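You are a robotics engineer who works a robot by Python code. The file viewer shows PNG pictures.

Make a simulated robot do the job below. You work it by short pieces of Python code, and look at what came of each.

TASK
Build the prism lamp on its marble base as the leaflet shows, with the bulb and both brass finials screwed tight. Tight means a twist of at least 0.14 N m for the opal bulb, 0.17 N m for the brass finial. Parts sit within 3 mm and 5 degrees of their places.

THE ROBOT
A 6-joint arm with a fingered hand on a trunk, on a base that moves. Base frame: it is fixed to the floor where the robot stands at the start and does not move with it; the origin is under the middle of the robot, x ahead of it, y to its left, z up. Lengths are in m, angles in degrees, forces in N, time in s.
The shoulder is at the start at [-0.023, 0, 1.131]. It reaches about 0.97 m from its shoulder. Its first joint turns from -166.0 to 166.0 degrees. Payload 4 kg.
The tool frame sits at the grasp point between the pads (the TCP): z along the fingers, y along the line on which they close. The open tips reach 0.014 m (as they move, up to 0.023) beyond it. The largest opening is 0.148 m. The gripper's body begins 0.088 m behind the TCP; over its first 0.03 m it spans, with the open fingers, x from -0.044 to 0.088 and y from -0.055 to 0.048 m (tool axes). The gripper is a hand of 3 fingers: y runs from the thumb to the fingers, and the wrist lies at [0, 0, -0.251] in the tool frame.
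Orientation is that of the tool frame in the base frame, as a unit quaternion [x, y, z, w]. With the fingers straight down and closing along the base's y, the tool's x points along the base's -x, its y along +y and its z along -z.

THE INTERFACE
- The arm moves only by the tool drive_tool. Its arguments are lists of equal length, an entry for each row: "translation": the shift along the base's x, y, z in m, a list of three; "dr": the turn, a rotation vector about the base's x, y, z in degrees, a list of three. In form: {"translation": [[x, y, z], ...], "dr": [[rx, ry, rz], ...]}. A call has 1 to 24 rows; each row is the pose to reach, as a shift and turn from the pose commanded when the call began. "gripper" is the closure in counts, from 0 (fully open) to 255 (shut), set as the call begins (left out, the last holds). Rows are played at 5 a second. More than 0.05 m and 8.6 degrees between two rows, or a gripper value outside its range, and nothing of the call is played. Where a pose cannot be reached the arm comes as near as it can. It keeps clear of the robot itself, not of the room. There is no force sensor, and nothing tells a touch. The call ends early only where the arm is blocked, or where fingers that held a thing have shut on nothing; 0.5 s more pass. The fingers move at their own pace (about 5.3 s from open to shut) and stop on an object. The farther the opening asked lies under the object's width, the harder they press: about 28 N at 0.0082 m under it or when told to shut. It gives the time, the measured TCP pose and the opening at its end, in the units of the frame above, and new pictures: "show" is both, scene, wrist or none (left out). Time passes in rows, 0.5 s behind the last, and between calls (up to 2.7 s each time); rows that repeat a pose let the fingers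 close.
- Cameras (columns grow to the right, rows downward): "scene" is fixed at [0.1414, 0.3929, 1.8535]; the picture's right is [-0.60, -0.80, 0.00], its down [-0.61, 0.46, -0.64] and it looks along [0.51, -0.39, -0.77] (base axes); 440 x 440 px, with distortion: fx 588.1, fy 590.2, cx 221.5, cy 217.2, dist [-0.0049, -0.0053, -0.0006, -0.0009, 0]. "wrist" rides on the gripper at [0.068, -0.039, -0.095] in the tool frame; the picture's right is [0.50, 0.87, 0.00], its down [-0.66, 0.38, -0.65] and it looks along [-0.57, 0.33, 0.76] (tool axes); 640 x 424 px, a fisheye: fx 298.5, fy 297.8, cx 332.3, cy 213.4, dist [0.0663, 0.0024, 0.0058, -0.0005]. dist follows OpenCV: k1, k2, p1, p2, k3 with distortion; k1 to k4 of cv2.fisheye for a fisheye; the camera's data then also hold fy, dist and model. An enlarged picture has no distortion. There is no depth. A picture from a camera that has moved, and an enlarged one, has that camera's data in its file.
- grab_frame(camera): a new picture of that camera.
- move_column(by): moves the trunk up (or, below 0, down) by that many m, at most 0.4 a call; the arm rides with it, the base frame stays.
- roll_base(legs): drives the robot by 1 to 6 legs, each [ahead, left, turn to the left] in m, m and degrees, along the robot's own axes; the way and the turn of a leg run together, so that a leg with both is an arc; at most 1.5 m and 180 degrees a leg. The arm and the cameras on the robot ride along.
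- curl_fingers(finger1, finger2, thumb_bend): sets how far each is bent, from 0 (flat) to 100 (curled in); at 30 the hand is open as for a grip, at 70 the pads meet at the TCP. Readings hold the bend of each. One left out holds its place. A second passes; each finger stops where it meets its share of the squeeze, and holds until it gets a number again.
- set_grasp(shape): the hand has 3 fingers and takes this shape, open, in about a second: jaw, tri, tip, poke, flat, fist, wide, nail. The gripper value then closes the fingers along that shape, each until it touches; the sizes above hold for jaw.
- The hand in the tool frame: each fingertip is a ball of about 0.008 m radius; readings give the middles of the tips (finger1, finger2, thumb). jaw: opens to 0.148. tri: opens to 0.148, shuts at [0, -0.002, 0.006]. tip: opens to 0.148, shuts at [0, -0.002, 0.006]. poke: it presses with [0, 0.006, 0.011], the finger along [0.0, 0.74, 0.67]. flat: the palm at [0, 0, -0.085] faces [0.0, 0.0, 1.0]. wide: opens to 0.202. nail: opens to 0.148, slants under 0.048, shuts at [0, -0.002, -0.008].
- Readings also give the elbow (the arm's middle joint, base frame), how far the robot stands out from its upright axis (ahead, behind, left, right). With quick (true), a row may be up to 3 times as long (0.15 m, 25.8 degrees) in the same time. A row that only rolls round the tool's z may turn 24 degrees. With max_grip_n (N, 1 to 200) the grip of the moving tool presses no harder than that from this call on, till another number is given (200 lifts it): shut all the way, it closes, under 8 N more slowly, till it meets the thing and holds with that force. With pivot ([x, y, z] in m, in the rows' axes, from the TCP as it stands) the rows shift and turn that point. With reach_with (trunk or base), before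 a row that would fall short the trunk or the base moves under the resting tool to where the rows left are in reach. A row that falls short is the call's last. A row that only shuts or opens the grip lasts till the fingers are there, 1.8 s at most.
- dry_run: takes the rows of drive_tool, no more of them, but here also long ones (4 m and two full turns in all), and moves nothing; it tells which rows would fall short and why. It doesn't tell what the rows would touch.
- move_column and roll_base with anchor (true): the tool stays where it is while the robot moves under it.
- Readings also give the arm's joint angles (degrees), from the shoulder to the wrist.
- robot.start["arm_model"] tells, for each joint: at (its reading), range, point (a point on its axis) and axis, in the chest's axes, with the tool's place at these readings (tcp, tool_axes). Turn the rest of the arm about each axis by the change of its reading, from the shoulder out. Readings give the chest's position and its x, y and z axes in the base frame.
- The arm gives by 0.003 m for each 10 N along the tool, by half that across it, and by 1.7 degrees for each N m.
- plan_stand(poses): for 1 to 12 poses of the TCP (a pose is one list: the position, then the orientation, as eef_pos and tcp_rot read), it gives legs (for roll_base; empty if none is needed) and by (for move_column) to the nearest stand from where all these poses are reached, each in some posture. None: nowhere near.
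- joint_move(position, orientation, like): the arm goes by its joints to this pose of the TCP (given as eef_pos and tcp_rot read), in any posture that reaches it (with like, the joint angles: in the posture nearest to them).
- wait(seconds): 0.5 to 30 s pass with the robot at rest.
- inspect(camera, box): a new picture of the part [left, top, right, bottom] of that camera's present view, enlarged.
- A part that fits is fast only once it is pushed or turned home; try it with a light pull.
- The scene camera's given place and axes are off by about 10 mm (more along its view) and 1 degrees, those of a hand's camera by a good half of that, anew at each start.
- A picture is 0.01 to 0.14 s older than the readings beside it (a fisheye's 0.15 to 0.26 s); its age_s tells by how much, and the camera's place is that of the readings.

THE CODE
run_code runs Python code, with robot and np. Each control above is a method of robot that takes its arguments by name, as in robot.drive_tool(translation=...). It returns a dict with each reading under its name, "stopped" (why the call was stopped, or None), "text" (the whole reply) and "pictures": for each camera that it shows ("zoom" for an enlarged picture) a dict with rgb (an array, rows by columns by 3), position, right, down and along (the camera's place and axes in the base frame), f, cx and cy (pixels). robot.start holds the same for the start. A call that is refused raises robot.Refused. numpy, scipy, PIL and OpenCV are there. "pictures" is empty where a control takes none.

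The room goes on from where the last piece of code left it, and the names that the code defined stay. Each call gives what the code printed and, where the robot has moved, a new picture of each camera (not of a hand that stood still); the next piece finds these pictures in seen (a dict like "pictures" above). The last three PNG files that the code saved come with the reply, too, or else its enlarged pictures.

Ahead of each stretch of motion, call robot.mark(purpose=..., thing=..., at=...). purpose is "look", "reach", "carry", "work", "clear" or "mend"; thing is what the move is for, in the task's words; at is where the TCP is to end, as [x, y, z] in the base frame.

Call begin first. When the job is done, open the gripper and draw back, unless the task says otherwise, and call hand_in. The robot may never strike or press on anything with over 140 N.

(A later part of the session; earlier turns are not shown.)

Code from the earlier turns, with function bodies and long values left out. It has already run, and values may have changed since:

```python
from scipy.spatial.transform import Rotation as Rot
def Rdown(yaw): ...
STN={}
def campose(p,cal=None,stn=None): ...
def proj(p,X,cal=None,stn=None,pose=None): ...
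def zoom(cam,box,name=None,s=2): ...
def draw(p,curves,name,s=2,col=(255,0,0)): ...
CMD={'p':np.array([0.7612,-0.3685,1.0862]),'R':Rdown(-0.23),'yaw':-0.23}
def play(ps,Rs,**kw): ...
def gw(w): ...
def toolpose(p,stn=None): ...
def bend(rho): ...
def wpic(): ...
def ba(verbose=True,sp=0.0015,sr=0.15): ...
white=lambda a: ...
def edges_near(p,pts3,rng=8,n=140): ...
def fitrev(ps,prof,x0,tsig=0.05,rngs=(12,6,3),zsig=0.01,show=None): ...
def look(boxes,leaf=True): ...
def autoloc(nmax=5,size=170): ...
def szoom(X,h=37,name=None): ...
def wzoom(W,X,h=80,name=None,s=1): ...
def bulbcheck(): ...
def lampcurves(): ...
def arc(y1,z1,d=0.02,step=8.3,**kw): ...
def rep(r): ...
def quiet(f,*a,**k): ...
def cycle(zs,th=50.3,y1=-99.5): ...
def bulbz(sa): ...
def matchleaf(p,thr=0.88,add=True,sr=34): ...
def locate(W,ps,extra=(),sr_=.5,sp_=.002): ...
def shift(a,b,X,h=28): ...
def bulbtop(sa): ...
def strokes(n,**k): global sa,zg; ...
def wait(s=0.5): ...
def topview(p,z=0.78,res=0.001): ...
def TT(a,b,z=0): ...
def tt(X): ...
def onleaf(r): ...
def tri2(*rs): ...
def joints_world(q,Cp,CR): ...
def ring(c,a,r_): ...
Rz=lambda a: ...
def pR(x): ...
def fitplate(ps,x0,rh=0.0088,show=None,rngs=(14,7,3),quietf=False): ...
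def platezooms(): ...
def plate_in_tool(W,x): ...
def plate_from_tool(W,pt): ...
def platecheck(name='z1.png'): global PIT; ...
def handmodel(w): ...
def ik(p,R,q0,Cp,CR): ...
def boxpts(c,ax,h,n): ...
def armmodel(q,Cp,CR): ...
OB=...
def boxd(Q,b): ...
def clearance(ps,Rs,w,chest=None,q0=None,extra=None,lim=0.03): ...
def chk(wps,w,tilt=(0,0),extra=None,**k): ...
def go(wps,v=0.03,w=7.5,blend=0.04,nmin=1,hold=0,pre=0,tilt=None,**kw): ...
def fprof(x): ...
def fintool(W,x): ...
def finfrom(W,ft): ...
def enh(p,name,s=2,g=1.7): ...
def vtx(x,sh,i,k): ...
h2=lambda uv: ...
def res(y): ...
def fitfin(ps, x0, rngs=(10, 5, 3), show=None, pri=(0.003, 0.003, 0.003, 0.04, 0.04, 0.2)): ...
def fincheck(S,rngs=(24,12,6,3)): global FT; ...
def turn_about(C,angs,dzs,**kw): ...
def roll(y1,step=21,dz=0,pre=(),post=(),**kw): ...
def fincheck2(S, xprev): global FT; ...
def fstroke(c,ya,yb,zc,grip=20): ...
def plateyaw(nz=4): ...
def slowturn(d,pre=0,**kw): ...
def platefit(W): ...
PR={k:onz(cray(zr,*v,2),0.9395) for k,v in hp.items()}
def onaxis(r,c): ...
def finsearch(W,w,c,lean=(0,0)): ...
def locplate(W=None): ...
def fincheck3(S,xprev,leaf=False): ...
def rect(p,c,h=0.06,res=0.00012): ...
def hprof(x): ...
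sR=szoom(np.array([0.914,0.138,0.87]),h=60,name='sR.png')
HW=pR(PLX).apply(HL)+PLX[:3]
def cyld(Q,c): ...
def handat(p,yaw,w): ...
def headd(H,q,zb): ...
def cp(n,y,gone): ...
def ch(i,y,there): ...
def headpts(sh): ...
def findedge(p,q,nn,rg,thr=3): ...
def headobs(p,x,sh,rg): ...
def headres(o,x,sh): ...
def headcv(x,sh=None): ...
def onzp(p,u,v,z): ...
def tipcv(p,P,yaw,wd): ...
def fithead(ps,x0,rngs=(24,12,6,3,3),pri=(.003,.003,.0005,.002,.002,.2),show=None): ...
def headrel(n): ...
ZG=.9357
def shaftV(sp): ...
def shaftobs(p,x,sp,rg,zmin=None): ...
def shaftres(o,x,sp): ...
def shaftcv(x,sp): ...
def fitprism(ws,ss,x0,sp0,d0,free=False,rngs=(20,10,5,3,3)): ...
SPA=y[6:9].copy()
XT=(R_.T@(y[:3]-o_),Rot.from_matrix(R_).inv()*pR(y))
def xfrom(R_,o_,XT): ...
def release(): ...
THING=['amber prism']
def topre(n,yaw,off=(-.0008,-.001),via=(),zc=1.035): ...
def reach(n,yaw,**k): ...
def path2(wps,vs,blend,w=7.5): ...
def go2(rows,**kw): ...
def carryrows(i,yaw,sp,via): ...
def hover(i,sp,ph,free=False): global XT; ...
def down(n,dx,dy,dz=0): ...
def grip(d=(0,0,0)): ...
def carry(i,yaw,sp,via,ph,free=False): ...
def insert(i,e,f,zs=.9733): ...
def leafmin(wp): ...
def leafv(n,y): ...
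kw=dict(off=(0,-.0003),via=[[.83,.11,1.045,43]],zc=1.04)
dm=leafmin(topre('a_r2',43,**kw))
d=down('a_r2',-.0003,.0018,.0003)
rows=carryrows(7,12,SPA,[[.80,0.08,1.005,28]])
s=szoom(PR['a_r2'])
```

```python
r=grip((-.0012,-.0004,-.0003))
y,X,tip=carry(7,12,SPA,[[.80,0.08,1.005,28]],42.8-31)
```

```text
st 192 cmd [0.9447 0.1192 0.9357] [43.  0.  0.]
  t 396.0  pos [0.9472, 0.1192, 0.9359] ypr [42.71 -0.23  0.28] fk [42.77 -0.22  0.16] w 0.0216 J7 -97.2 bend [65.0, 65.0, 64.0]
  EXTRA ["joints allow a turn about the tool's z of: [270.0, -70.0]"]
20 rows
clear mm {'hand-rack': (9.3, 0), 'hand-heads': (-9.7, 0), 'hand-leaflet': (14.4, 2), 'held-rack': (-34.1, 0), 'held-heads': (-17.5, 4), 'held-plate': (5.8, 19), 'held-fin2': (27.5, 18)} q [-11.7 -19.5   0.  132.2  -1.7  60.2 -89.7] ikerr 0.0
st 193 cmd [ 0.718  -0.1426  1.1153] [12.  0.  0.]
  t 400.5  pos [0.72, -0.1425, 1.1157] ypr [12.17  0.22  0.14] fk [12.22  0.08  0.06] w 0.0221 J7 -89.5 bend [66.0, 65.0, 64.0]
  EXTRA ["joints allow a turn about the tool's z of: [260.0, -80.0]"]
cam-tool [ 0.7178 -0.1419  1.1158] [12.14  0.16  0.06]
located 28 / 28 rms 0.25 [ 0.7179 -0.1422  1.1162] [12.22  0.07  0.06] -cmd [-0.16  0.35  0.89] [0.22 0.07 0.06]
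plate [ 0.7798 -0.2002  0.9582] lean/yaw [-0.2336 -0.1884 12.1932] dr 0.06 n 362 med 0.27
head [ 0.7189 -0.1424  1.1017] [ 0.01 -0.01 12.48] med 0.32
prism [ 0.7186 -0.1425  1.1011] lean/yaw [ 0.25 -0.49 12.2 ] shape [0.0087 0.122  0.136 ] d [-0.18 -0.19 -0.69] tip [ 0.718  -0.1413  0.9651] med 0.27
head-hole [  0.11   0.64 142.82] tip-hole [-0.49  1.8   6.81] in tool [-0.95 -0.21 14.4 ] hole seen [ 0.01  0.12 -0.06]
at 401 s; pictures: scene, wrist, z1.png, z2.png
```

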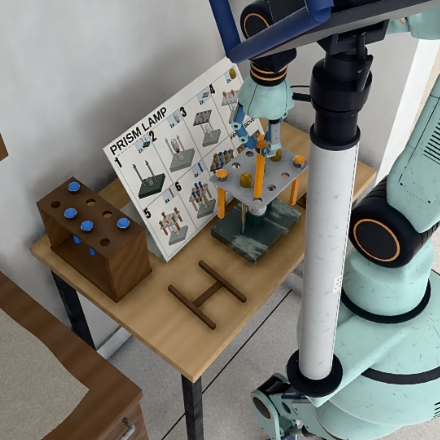

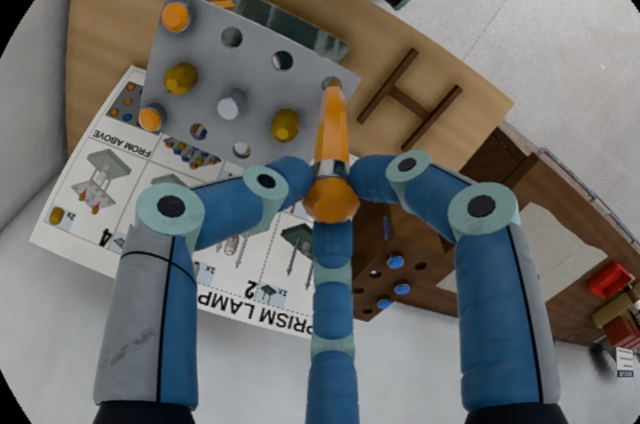

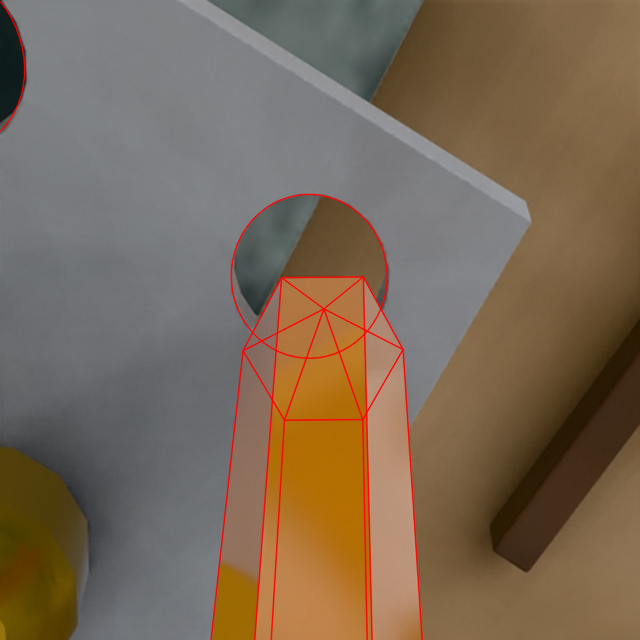

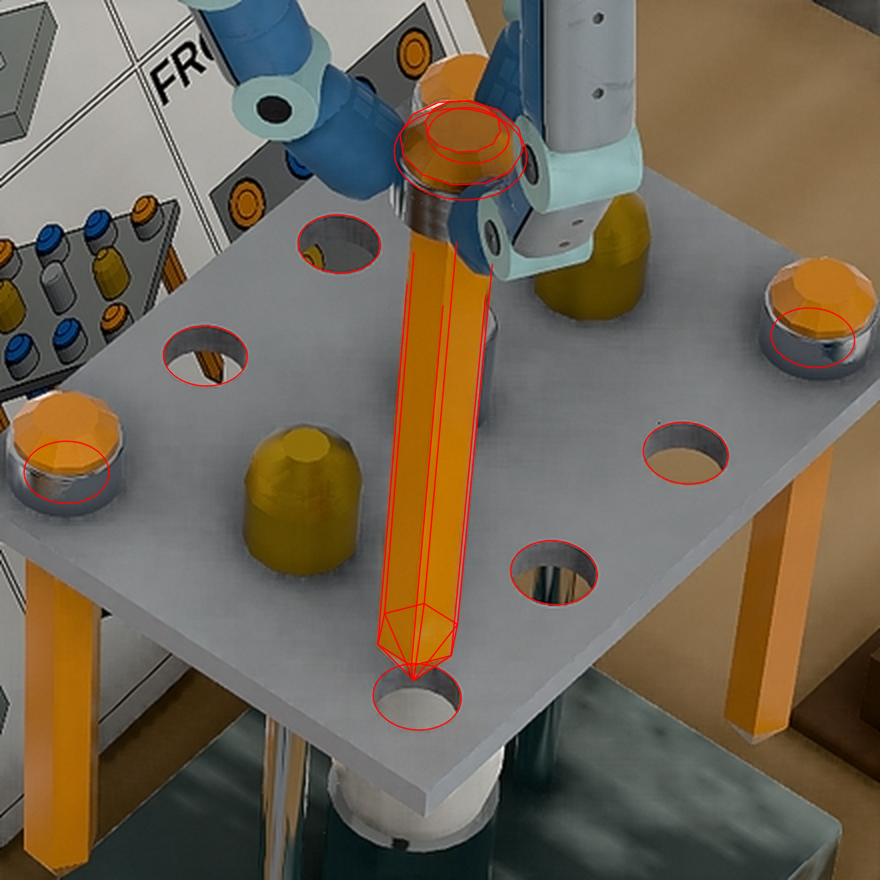

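```python
c=CMD['p'].copy();insert(7,(c[0]+.0002,c[1]-.0018),(c[0]-.0006,c[1]-.0009))
gone=['a_l0','a_l3','a_r1','a_r2']
for n in('b_l2','b_r3','b_l1','b_r0'):
    print(n,[(int(y_),int(round(cp(n,y_,gone+['fix'])*1e3)),int(round(leafv(n,y_)*1e3))) for y_ in(-53,-47,-41,7,13,19)])
for i in(1,2,5,6):
    for th_ in([0,3,4,7],range(8)): print(i,len(th_),[(int(y_-1),float(round(ch(i,y_,th_)*1e3,1))) for y_ in range(-29,-4,3)])
```

```text
st 194 cmd [ 0.7174 -0.1435  0.9733] [12.  0.  0.]
  t 403.7  pos [0.7193, -0.1429, 0.9727] ypr [12.17  0.22  0.14] fk [12.24  0.09  0.05] w 0.0221 J7 -89.0 bend [65.0, 65.0, 64.0]
  EXTRA ["joints allow a turn about the tool's z of: [260.0, -80.0]"]
cam-tool [ 0.7193 -0.1418  0.9733] [12.25  0.26  0.05]
located 17 / 17 rms 0.36 [ 0.7186 -0.1434  0.9756] [12.16  0.07  0.08] -cmd [1.17 0.07 2.35] [0.16 0.07 0.08]
head [ 0.7195 -0.1432  0.961 ] [ 0.17 -0.52 12.97] med 0.29
head-hole [ 0.99 -0.09  2.81] slip [-0.03  0.26 -0.2 ]
b_l2 [(-53, 4, 66), (-47, 7, 66), (-41, 9, 66), (7, 9, 52), (13, 6, 52), (19, 4, 52)]
b_r3 [(-53, 35, 25), (-47, 32, 25), (-41, 28, 21), (7, 16, 25), (13, 18, 19), (19, 20, 12)]
b_l1 [(-53, 9, 73), (-47, 6, 77), (-41, 4, 76), (7, 4, 59), (13, 7, 57), (19, 9, 56)]
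b_r0 [(-53, 29, 35), (-47, 32, 36), (-41, 36, 39), (7, 20, 49), (13, 18, 46), (19, 16, 44)]
1 4 [(-30, 3.9), (-27, 5.1), (-24, 6.5), (-21, 5.4), (-18, 4.0), (-15, 2.6), (-12, 1.3), (-9, 0.1), (-6, -1.0)]
1 8 [(-30, -1.2), (-27, -0.2), (-24, 1.0), (-21, 2.4), (-18, 3.7), (-15, 2.6), (-12, 1.3), (-9, 0.1), (-6, -1.0)]
2 4 [(-30, -1.2), (-27, -0.1), (-24, 1.1), (-21, 2.4), (-18, 3.8), (-15, 5.2), (-12, 6.7), (-9, 5.7), (-6, 4.4)]
2 8 [(-30, -1.2), (-27, -0.1), (-24, 1.1), (-21, 2.4), (-18, 3.8), (-15, 2.6), (-12, 1.2), (-9, 0.0), (-6, -1.1)]
5 4 [(-30, 3.5), (-27, 4.7), (-24, 6.0), (-21, 5.4), (-18, 4.0), (-15, 2.6), (-12, 1.3), (-9, 0.1), (-6, -1.2)]
5 8 [(-30, -1.2), (-27, -0.2), (-24, 1.0), (-21, 2.4), (-18, 3.7), (-15, 2.6), (-12, 1.3), (-9, 0.1), (-6, -1.2)]
6 4 [(-30, -1.5), (-27, -0.1), (-24, 1.1), (-21, 2.4), (-18, 3.8), (-15, 5.2), (-12, 5.5), (-9, 4.2), (-6, 3.0)]
6 8 [(-30, -1.5), (-27, -0.1), (-24, 1.1), (-21, 2.4), (-18, 3.8), (-15, 2.6), (-12, 1.2), (-9, 0.0), (-6, -1.1)]
at 404 s; pictures: scene, wrist, z1.png, z2.png
```

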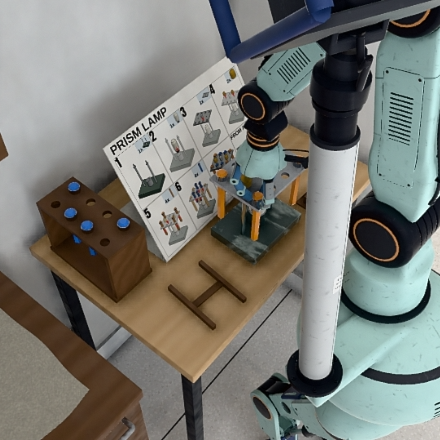

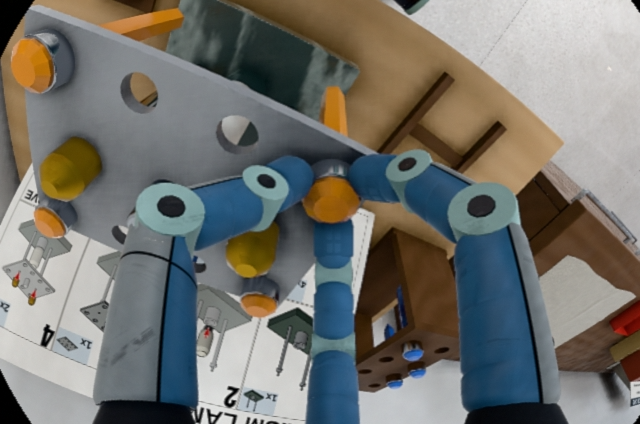

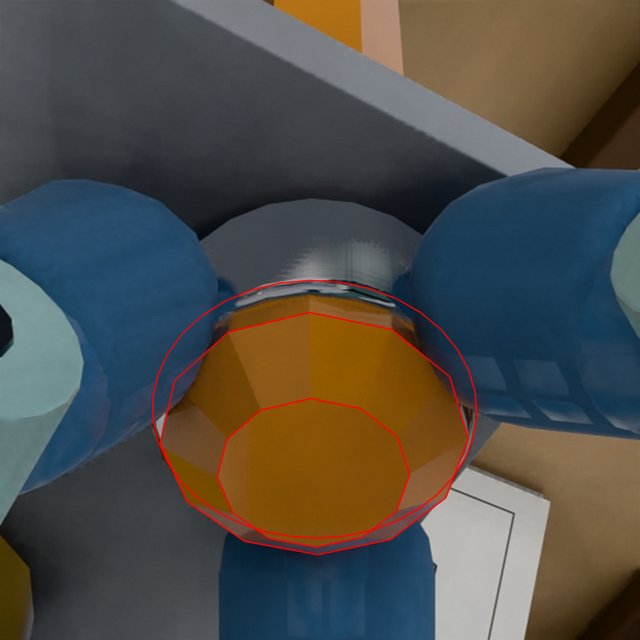

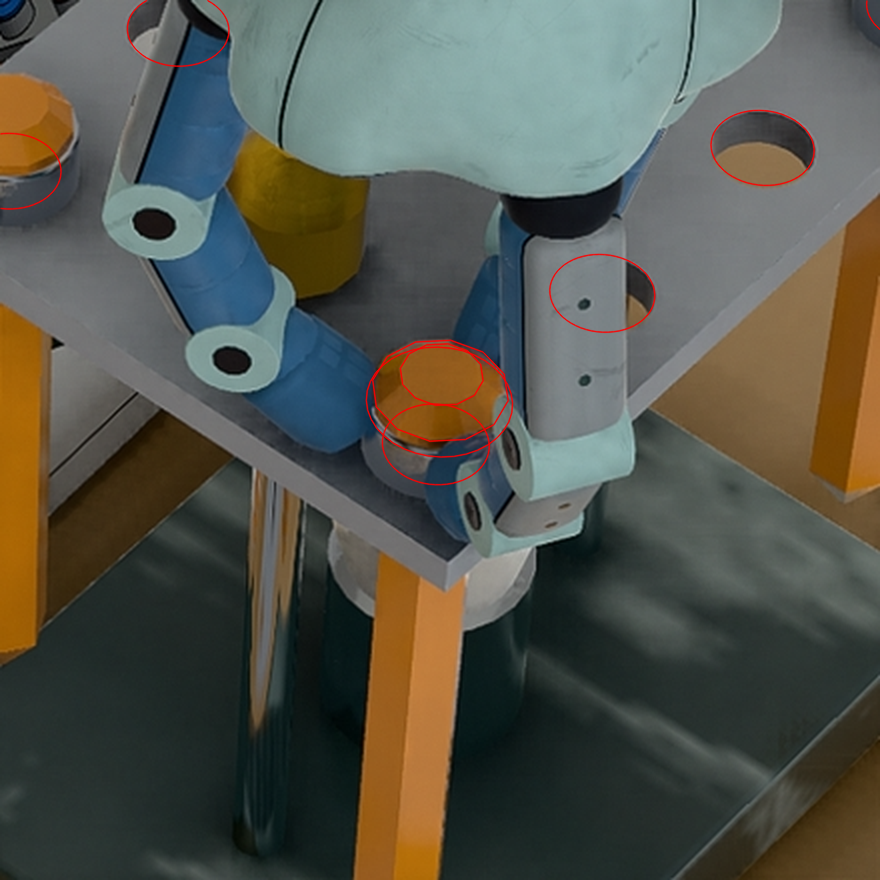

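```python
best=None
for L in np.arange(.07,.10,.003):
    sp=np.array([.0087,L,L+.014]);xs_=[np.r_[PR[n][:2],.921,0,0,np.radians(42.8)] for n in('b_l1','b_l2')]
    print(round(L,3),[(proj(sR,pR(x).apply(shaftV(sp))+x[:3])[:,1].max()*2).round(1) for x in xs_])
kw=dict(off=(-.0003,0),via=[[.80,.09,1.04,9]],zc=1.035)
dm=leafmin(topre('b_l2',8,**kw));assert dm>.02
r=release()
d=reach('b_l2',8,**kw)
s=szoom(np.array([0.78,-0.2,0.90]),h=60,name='z3.png')
```

```text
0.07 [np.float64(604.9), np.float64(514.8)]
0.073 [np.float64(610.9), np.float64(520.9)]
0.076 [np.float64(617.0), np.float64(527.0)]
0.079 [np.float64(623.0), np.float64(533.1)]
0.082 [np.float64(629.0), np.float64(539.2)]
0.085 [np.float64(635.0), np.float64(545.2)]
0.088 [np.float64(640.9), np.float64(551.3)]
0.091 [np.float64(646.9), np.float64(557.3)]
0.094 [np.float64(652.8), np.float64(563.2)]
0.097 [np.float64(658.7), np.float64(569.2)]
[122 119 117 115 113 111 106 102  98  94  90  85  81  76  72  69  66  64  61  59  58  56  54  53  52  52  52  52  52  52  53  53]
st 195 cmd [ 0.7174 -0.1435  0.9733] [12.  0.  0.]
  t 404.8  pos [0.7192, -0.143, 0.9726] ypr [12.17  0.22  0.14] fk [12.25  0.09  0.05] w 0.0314 J7 -89.0 bend [62.0, 62.0, 61.0]
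  EXTRA ["joints allow a turn about the tool's z of: [260.0, -80.0]"]
14 rows
clear mm {'hand-plate': (16.9, 0), 'hand-fin2': (15.0, 0), 'hand-heads': (6.0, 13), 'hand-rack': (25.0, 13)} q [-37.4  40.    0.   76.9  -5.2  57.5 -58.2] ikerr 0.0
st 196 cmd [0.9345 0.1688 0.96  ] [8. 0. 0.]
  t 408.3  pos [0.9394, 0.1706, 0.9621] ypr [ 8.02 -0.11 -0.01] fk [ 7.96 -0.02 -0.02] w 0.0315 J7 -58.2 bend [62.0, 62.0, 61.0]
  EXTRA ["joints allow a turn about the tool's z of: [230.0, -110.0]"]
cam-tool [0.9365 0.1696 0.9609] [ 7.9  -0.    0.03]
few matches 0
head [0.9347 0.1705 0.92  ] [-0.   -0.01 12.98] med 0.32
head-tool mm [ -1.73   0.85 -40.84]
at 408 s; pictures: scene, wrist, z1.png, z2.png, z3.png
```

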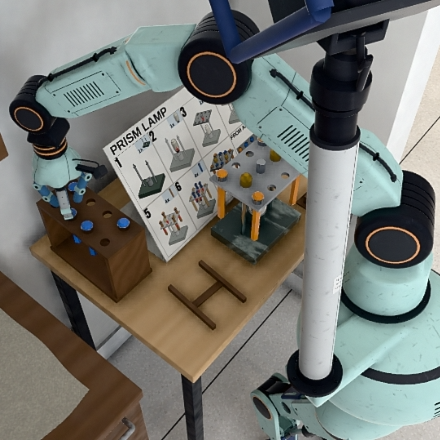

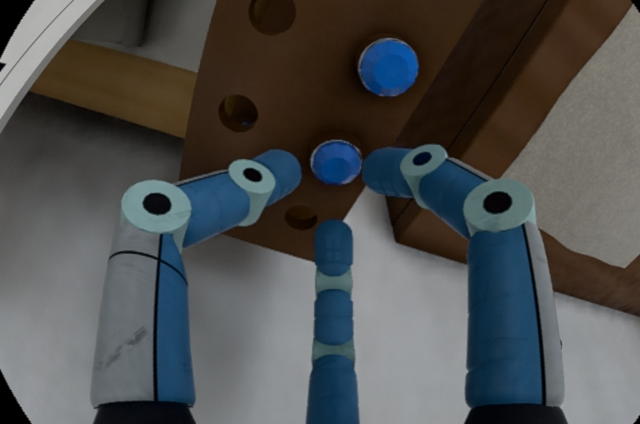

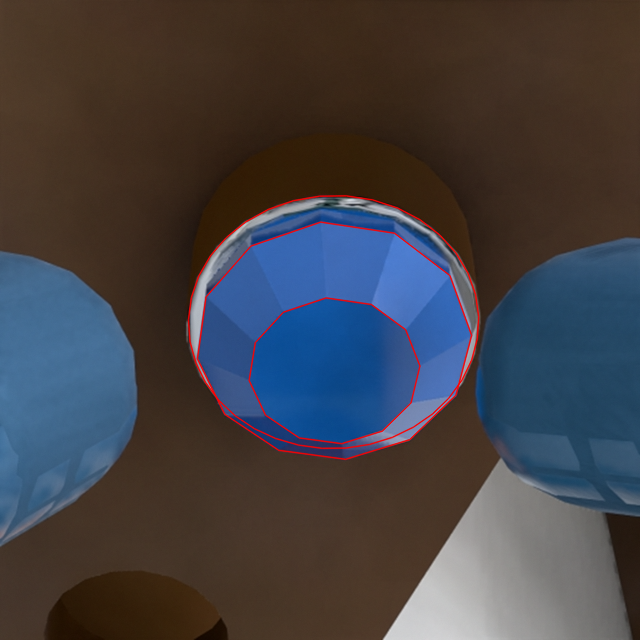

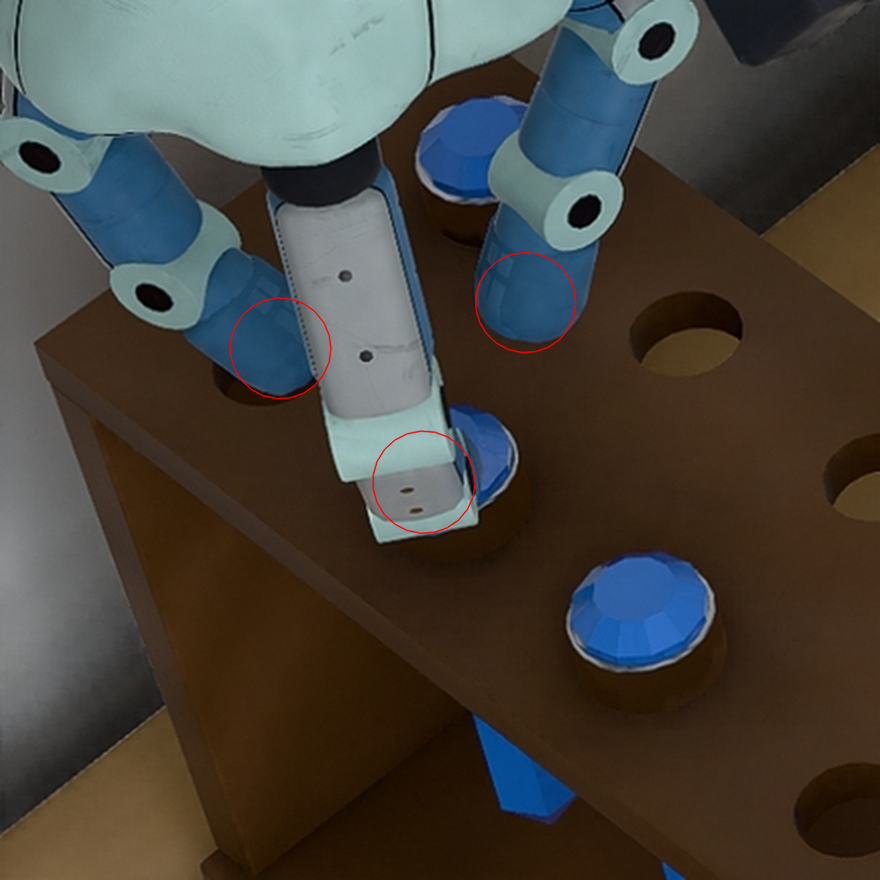

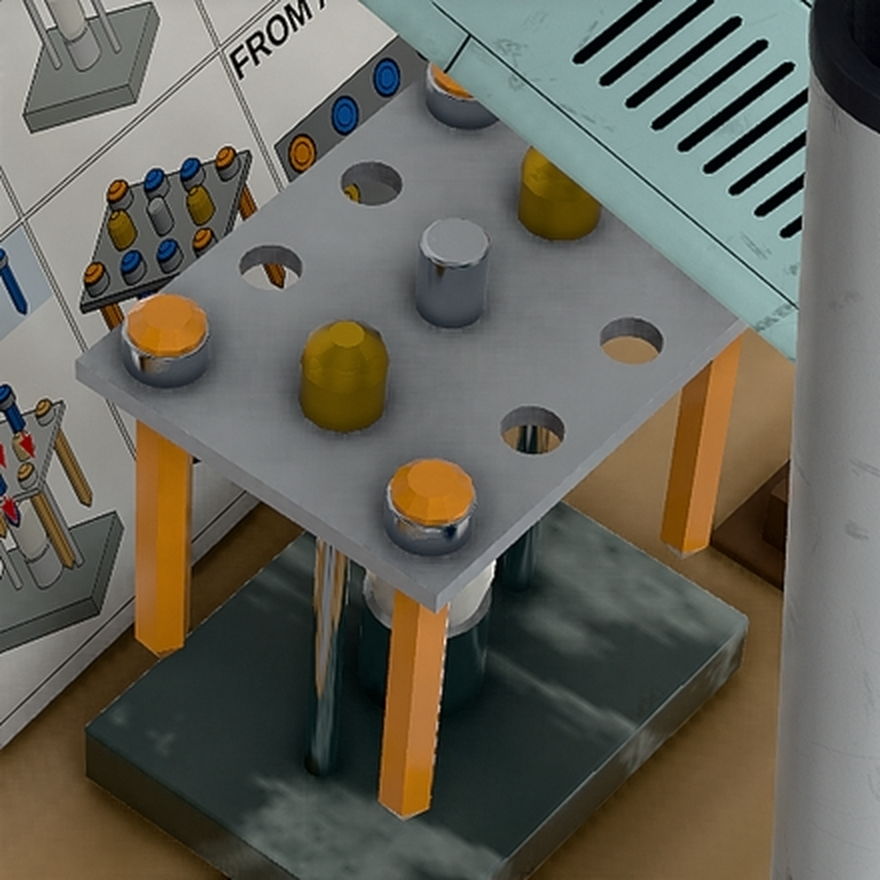

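```python
SPB=np.array([.0087,.077,.091])
for i in(0,3,4,7): OB['p%d'%i]=(HW[i]+[0,0,.009],OB['fin1'][1],(.012,.012,.0095))
d=down('b_l2',-.0012,.0003,-.0004);assert np.hypot(*d[:2])<.002 and -.0195<d[2]<-.0135
r=grip((d[0]*.7,d[1]*.7,0) if np.hypot(*d[:2])>.0008 else (0,0,0))
y,X,tip=carry(1,-23,SPB,[[.82,0.08,1.005,-5]],42.8-31,free=True)
```

```text
st 197 cmd [0.9333 0.1691 0.9353] [8. 0. 0.]
  t 409.3  pos [0.9343, 0.1698, 0.9364] ypr [7.91 0.   0.  ] fk [ 7.91 -0.04 -0.02] w 0.0315 J7 -57.8 bend [62.0, 62.0, 61.0]
  EXTRA ["joints allow a turn about the tool's z of: [230.0, -110.0]"]
cam-tool [0.9348 0.1696 0.9368] [ 7.94 -0.07  0.07]
head [0.9368 0.1708 0.9181] [ 0.   -0.   12.68] med 0.25
head-tool mm [  1.98   1.16 -18.74]
Traceback (most recent call last):
  File "code124", line 3, in <module>
    d=down('b_l2',-.0012,.0003,-.0004);assert np.hypot(*d[:2])<.002 and -.0195<d[2]<-.0135
                                              ^^^^^^^^^^^^^^^^^^^^^^^^^^^^^^^^^^^^^^^^^^^^
AssertionError
at 409 s; pictures: scene, wrist, z1.png
```

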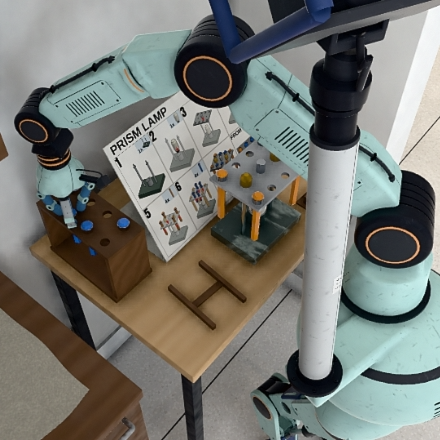

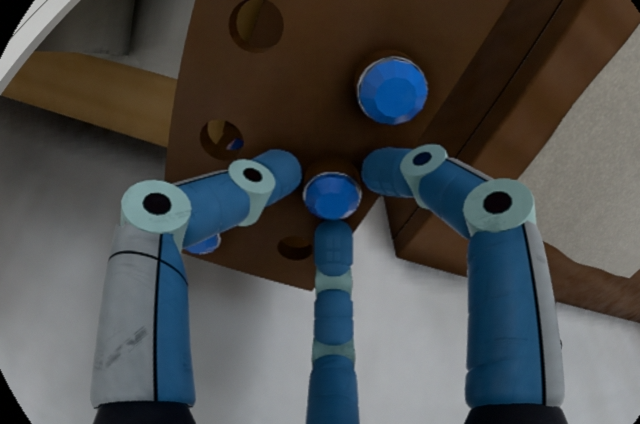

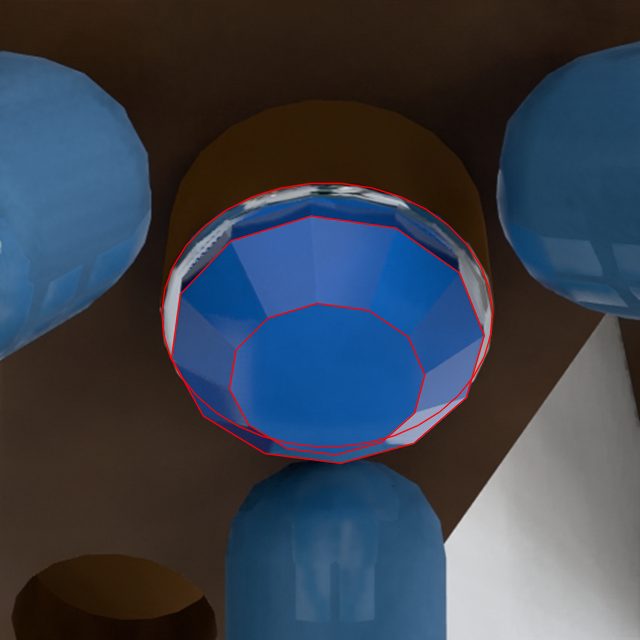

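```python
def rackloc(ns):
    W=wpic();STN.pop(W['st'],None);R_,o_=toolpose(W);oc=campose(W)[1];A=[];b=[]
    for n in ns:
        X=np.r_[PR[n][:2],.921];w=wzoom(W,X+[0,0,.012],55);x=fithead([w],np.r_[X,0,0,np.radians(12)],pri=(.003,.003,.003,.002,.002,.2));e=x[:3]+[0,0,.015]-oc;e/=np.linalg.norm(e);M=np.eye(3)-.8*np.outer(e,e);A.append(M);b.append(M@(X-x[:3]))
    t=np.linalg.lstsq(np.vstack(A),np.concatenate(b),rcond=None)[0];print('tool by heads',o_+t,'-cmd',((o_+t-CMD['p'])*1e3).round(2));return o_+t
o2=rackloc(['b_l2','b_l1'])
s=szoom(PR['b_l2']);draw(s,tipcv(s,np.r_[o2[:2],.9357],8,.031),'z2.png',2)
```

```text
cam-tool [0.9348 0.1696 0.9368] [ 7.94 -0.07  0.07]
head [0.9368 0.1707 0.9181] [ 0.   -0.   12.68] med 0.28
head [0.8881 0.1599 0.9179] [ 0.   -0.47 12.95] med 0.24
tool by heads [0.9328 0.1675 0.9398] -cmd [-0.49 -1.54  4.47]
at 409 s; pictures: z2.png
```

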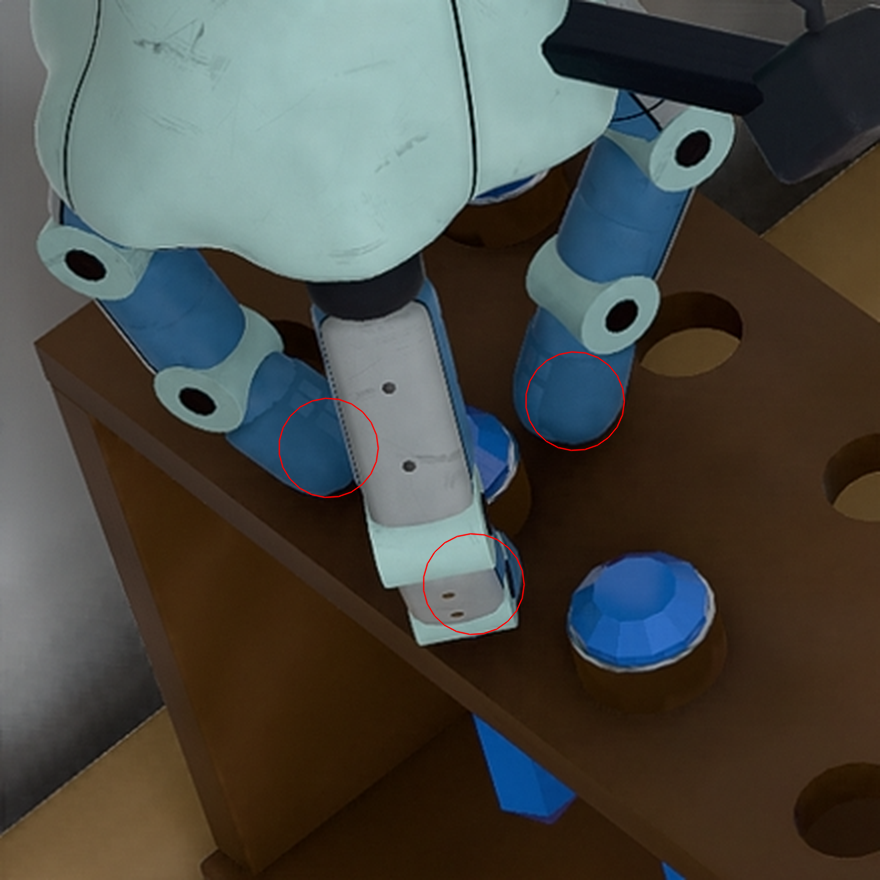

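```python
r=grip((.001,.0005,0))
y,X,tip=carry(1,-23,SPB,[[.82,0.08,1.005,-5]],42.8-31,free=True)
```

```text
st 198 cmd [0.9343 0.1696 0.9353] [8. 0. 0.]
  t 410.3  pos [0.9357, 0.1698, 0.9377] ypr [8.02 0.   0.  ] fk [ 8.   -0.04 -0.02] w 0.0227 J7 -57.9 bend [65.0, 65.0, 64.0]
  EXTRA ["joints allow a turn about the tool's z of: [230.0, -110.0]"]
19 rows
clear mm {'hand-rack': (9.0, 0), 'hand-heads': (-10.0, 0), 'held-rack': (-31.9, 0), 'held-heads': (-17.9, 2), 'held-p3': (28.8, 13), 'held-plate': (5.8, 18), 'held-p0': (25.8, 18)} q [  3.1   0.1   0.  119.5   0.5  53.2 -70.6] ikerr 0.0
st 199 cmd [ 0.8309 -0.2121  1.0704] [-23.   0.   0.]
  t 414.5  pos [0.8343, -0.2119, 1.0684] ypr [-23.18  -0.11   0.02] fk [-23.19   0.06   0.04] w 0.0227 J7 -70.1 bend [66.0, 65.0, 64.0]
  EXTRA ["joints allow a turn about the tool's z of: [240.0, -100.0]"]
cam-tool [ 0.8328 -0.2115  1.0677] [-23.27  -0.05   0.02]
located 23 / 23 rms 0.28 [ 0.8317 -0.2118  1.0702] [-23.25  -0.05   0.12] -cmd [ 0.84  0.28 -0.18] [-0.25 -0.05  0.12]
plate [ 0.7804 -0.2008  0.9576] lean/yaw [ 1.1216 -3.5228 13.1936] dr 0.08 n 82 med 0.51
head [ 0.8329 -0.2121  1.0549] [-0.   -0.   11.26] med 0.34
prism [ 0.8331 -0.212   1.055 ] lean/yaw [-0.48 -0.46 11.99] shape [0.0087 0.078  0.0903] d [-0.07 -0.09  0.4 ] tip [ 0.8339 -0.2113  0.9648] med 0.34
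head-hole [ 1.72  0.61 96.68] tip-hole [2.48 1.34 6.42] in tool [-1.34  0.53 15.54] hole seen [ 0.71  0.46 -2.51]
at 415 s; pictures: scene, wrist, z1.png, z2.png
```

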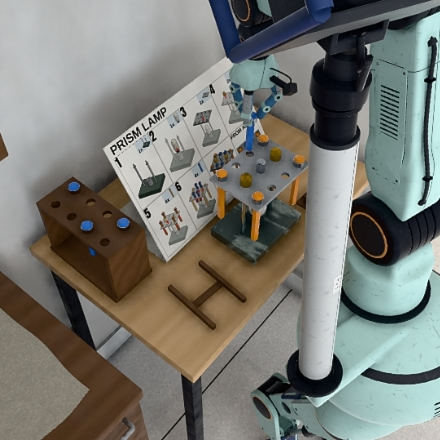

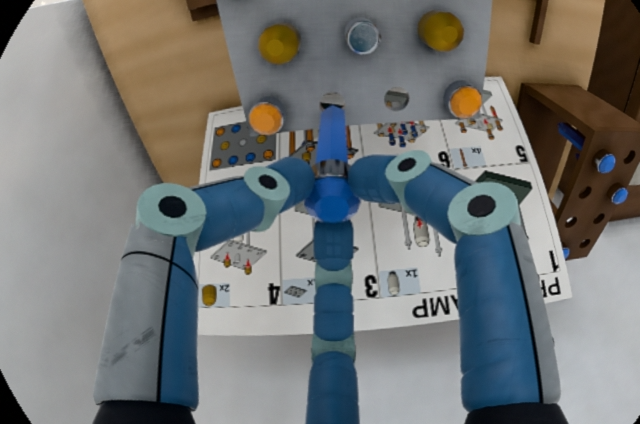

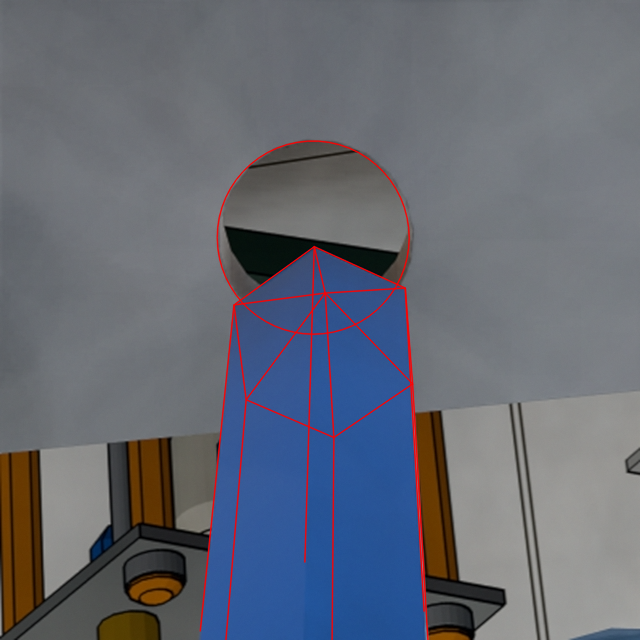

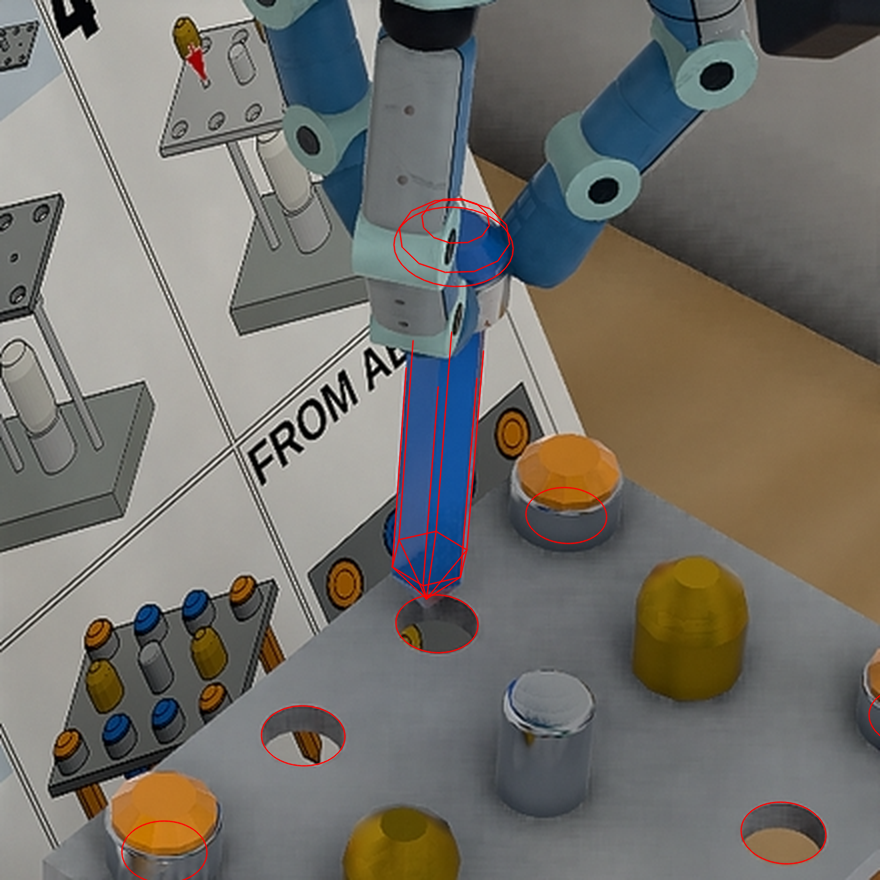

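```python
FILL={0,3,4,7}
def hover(i,sp,ph,free=False):
    global XT
    h=HW[i];W,psw=autoloc();R_,o_=toolpose(W);x=np.r_[o_+[0,0,-.0145],0,0,np.radians(ph)]
    w=zoom('wrist',[255,70,415,230]);wt=wzoom(W,x[:3]-[0,0,sp[1]],40);s=szoom(o_-[0,0,sp[2]/2+.012],h=37);st_=szoom(h+[0,0,.01],h=37)
    x=fithead([w],x,rngs=(10,5,3),pri=(.002,.002,.001,.002,.002,.2))
    y,X,tip=fitprism([w,wt],[s,st_],x,sp,[0,0,CMD['p'][2]-o_[2]],free=free,rngs=(36,20,10,5,3,3))
    XT=(R_.T@(y[:3]-o_),Rot.from_matrix(R_).inv()*pR(y));print('head-hole',((X[:3]-h)*1e3).round(2),'tip-hole',((tip-h)*1e3).round(2),'in tool',(XT[0]*1e3).round(2));return y,X,tip
SPB=np.array([.0087,.0795,.0935]);y,X,tip=hover(1,SPB,12)
```

```text
cam-tool [ 0.8317 -0.2118  1.0702] [-23.25  -0.05   0.12]
located 23 / 23 rms 0.3 [ 0.8318 -0.2119  1.0701] [-23.24  -0.04   0.1 ] -cmd [ 0.89  0.17 -0.24] [-0.24 -0.04  0.1 ]
head [ 0.8331 -0.2122  1.0546] [-0.   -0.   11.83] med 0.36
prism [ 0.8336 -0.2126  1.0546] lean/yaw [-0.7  -0.49 12.25] shape [0.0087 0.0795 0.0935] d [-0.01 -0.58  0.3 ] tip [ 0.8347 -0.2118  0.9611] med 0.39
head-hole [ 2.15  0.04 96.24] tip-hole [3.29 0.83 2.75] in tool [-1.62  0.68 15.83]
at 415 s; pictures: z1.png, z2.png
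```

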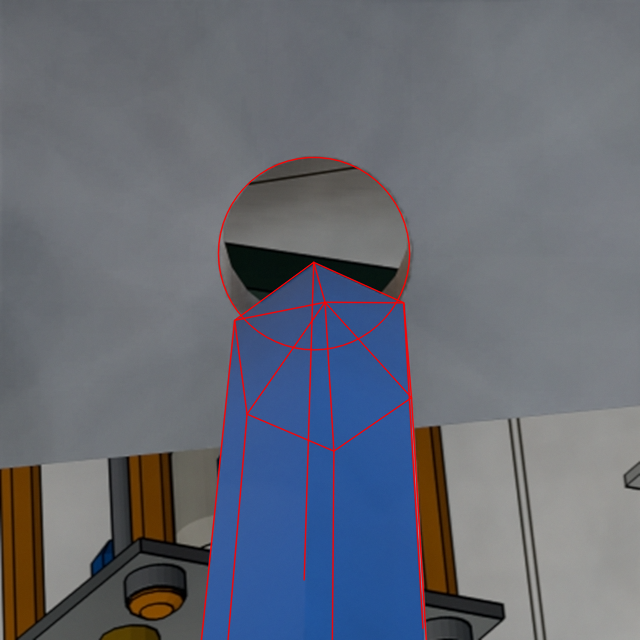

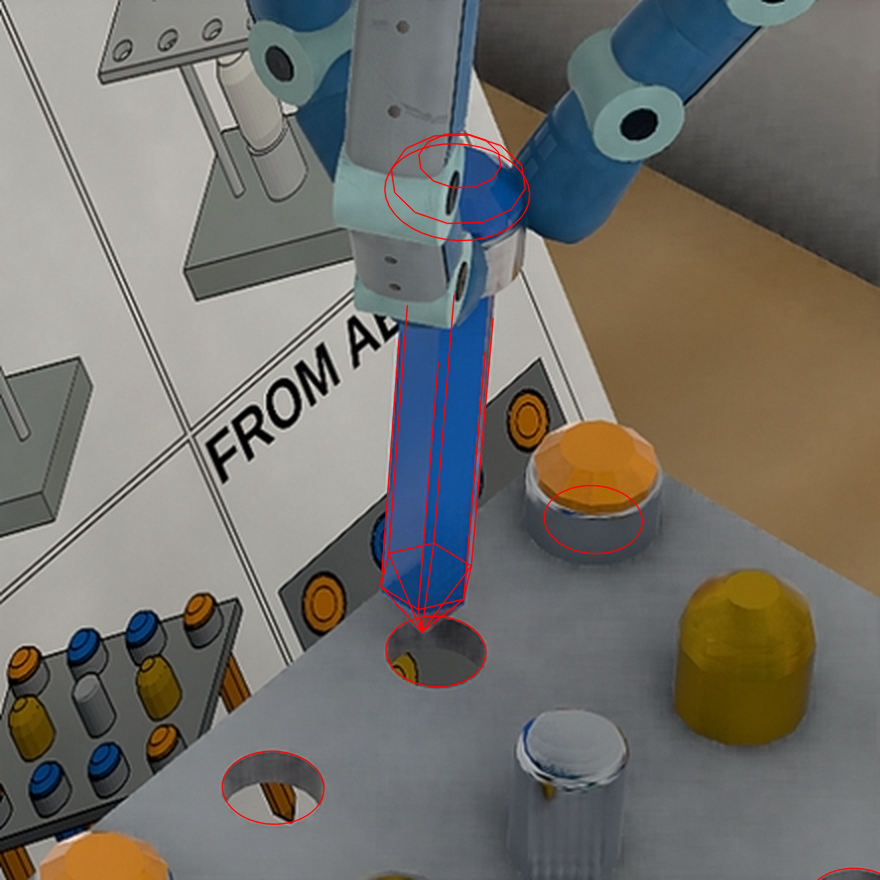

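```python
c=CMD['p'].copy();insert(1,(c[0]-.0027,c[1]-.0009),(c[0]-.002,c[1]-.0004),zs=.9745)
```

```text
st 200 cmd [ 0.8289 -0.2125  0.9745] [-23.   0.   0.]
  t 417.2  pos [0.8311, -0.212, 0.9747] ypr [-23.18  -0.11   0.02] fk [-23.17  -0.04   0.11] w 0.0219 J7 -70.1 bend [66.0, 65.0, 64.0]
  EXTRA ["joints allow a turn about the tool's z of: [240.0, -100.0]"]
cam-tool [ 0.8302 -0.2117  0.9734] [-23.24  -0.17   0.13]
located 17 / 17 rms 0.33 [ 0.829  -0.2113  0.9743] [-23.27  -0.15   0.18] -cmd [ 0.1   1.16 -0.24] [-0.27 -0.15  0.18]
head [ 0.8308 -0.2115  0.9583] [-0.   -0.31 10.2 ] med 0.24
head-hole [-0.6   1.09 -0.04] slip [ 0.01 -0.1  -0.12]
at 417 s; pictures: scene, wrist, z1.png, z2.png
```

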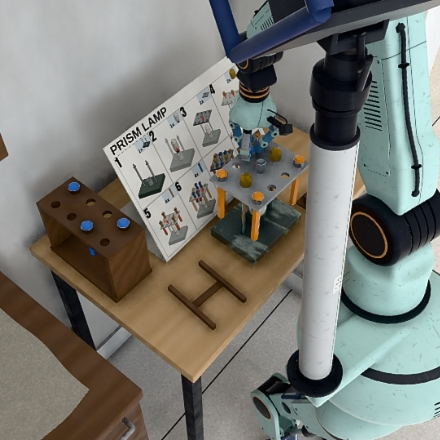

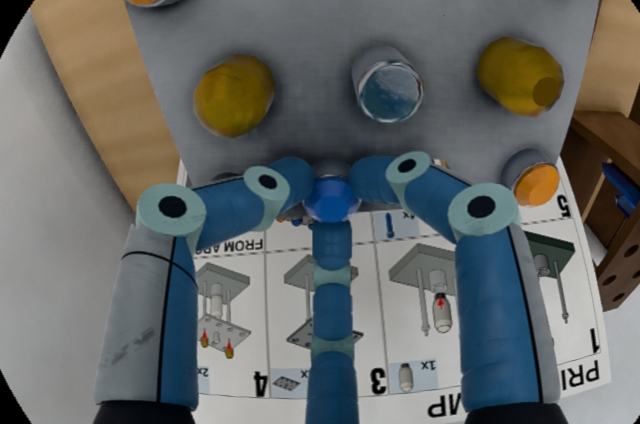

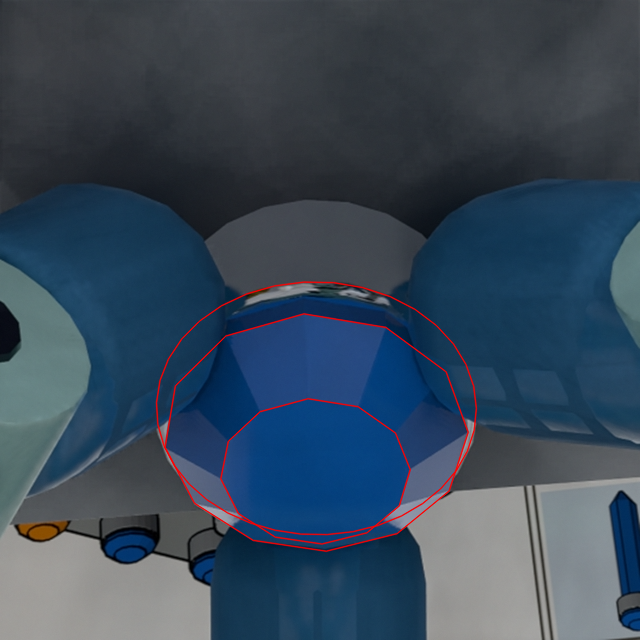

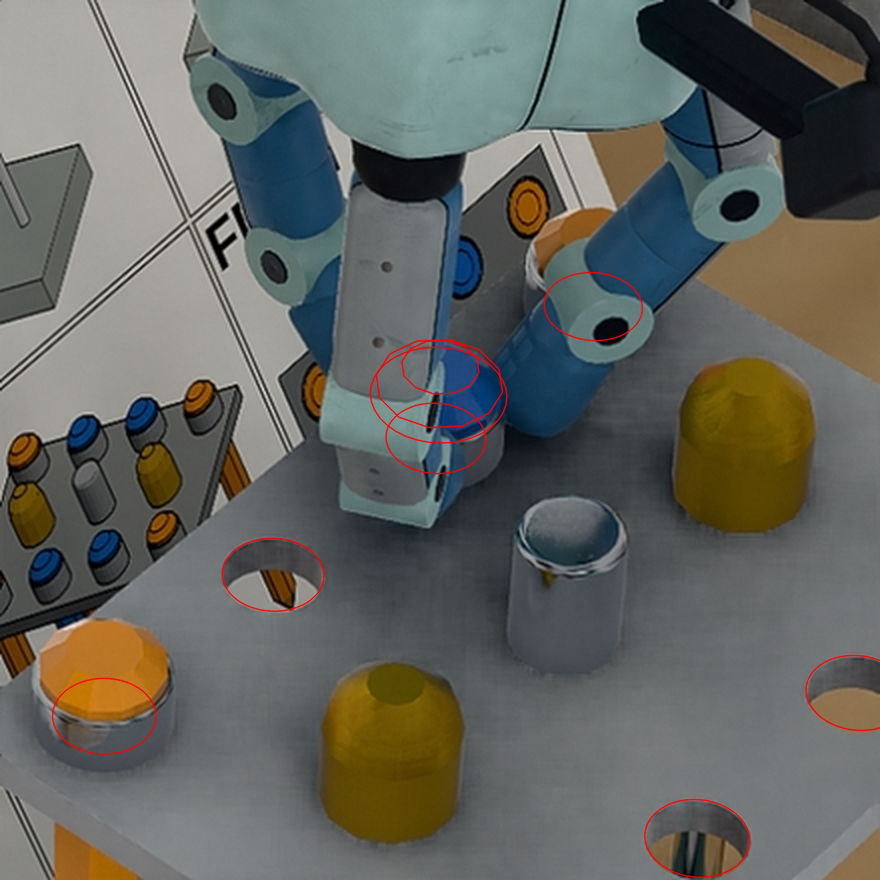

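```python
def release(w=.031):
    c=CMD['p'].copy();robot.mark(purpose='clear',thing=THING[0],at=[c[0],c[1],1.03])
    r=play([c],[CMD['R']],gripper=gw(w));assert r['width']>.0255;return r
def reach(n,yaw,others=(),g=None,**k):
    wp=topre(n,yaw,**k);rows=path2(wp,[.025]+[.046]*(len(wp)-2)+[.02],[(.025,.03)]+[.1]*(len(wp)-3)+[(.035,.025)]);clearance(rows[:,:3],[Rdown(y) for y in rows[:,3]],.031)
    robot.mark(purpose='reach',thing=THING[0],at=[PR[n][0],PR[n][1],ZG]);go2(rows,**({} if g is None else dict(gripper=gw(g))))
    o_=rackloc([n]+list(others));s=szoom(PR[n]);draw(s,tipcv(s,np.r_[o_[:2],CMD['p'][2]],yaw,.030)+headcv(np.r_[PR[n][:2],.921,0,0,.22]),'z2.png',2);print('head-tool',((PR[n][:2]-o_[:2])*1e3).round(2));return o_
OB['p1']=(HW[1]+[0,0,.009],)+OB['p0'][1:]
th0=THING[0];kw=dict(off=(0,.0005),via=[[.84,.145,1.04,-42]],zc=1.04)
dm=leafmin(topre('b_r3',-47,**kw));assert dm>.018
r=release(.030)
o_=reach('b_r3',-47,**kw)
```

```text
[78 77 77 77 76 75 73 71 69 66 64 61 59 57 55 55 53 48 43 39 35 32 29 27 26 26 26 26 27 28 26 26]
st 201 cmd [ 0.8289 -0.2125  0.9745] [-23.   0.   0.]
  t 418.3  pos [0.8309, -0.2118, 0.9743] ypr [-23.18  -0.11   0.02] fk [-23.25  -0.15   0.06] w 0.0296 J7 -70.1 bend [62.0, 62.0, 62.0]
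  EXTRA ["joints allow a turn about the tool's z of: [240.0, -100.0]"]
clear mm {'hand-plate': (11.8, 0), 'hand-knob': (13.3, 0), 'hand-fin1': (5.1, 0), 'hand-fin2': (21.9, 0), 'hand-p0': (5.3, 0), 'hand-p1': (0.4, 0), 'hand-heads': (6.0, 16), 'hand-leaflet': (25.7, 14), 'hand-rack': (25.0, 16)} q [-31.2  44.2   0.   67.8  -4.3  61.9 -10.1] ikerr 0.0
st 202 cmd [0.9948 0.1298 0.96  ] [-47.   0.   0.]
  t 422.0  pos [0.9955, 0.1307, 0.96] ypr [-46.88   0.05   0.11] fk [-46.98   0.1    0.1 ] w 0.0288 J7 -10.0 bend [62.0, 62.0, 62.0]
  EXTRA ["joints allow a turn about the tool's z of: [180.0, -160.0]"]
cam-tool [0.9944 0.1327 0.9599] [-46.97   0.15   0.14]
head [0.9946 0.1312 0.9188] [-0.    0.   12.65] med 0.28
tool by heads [0.9946 0.1308 0.9621] -cmd [-0.23  0.99  2.09]
head-tool [ 0.23 -1.49]
at 422 s; pictures: scene, wrist, z2.png
```

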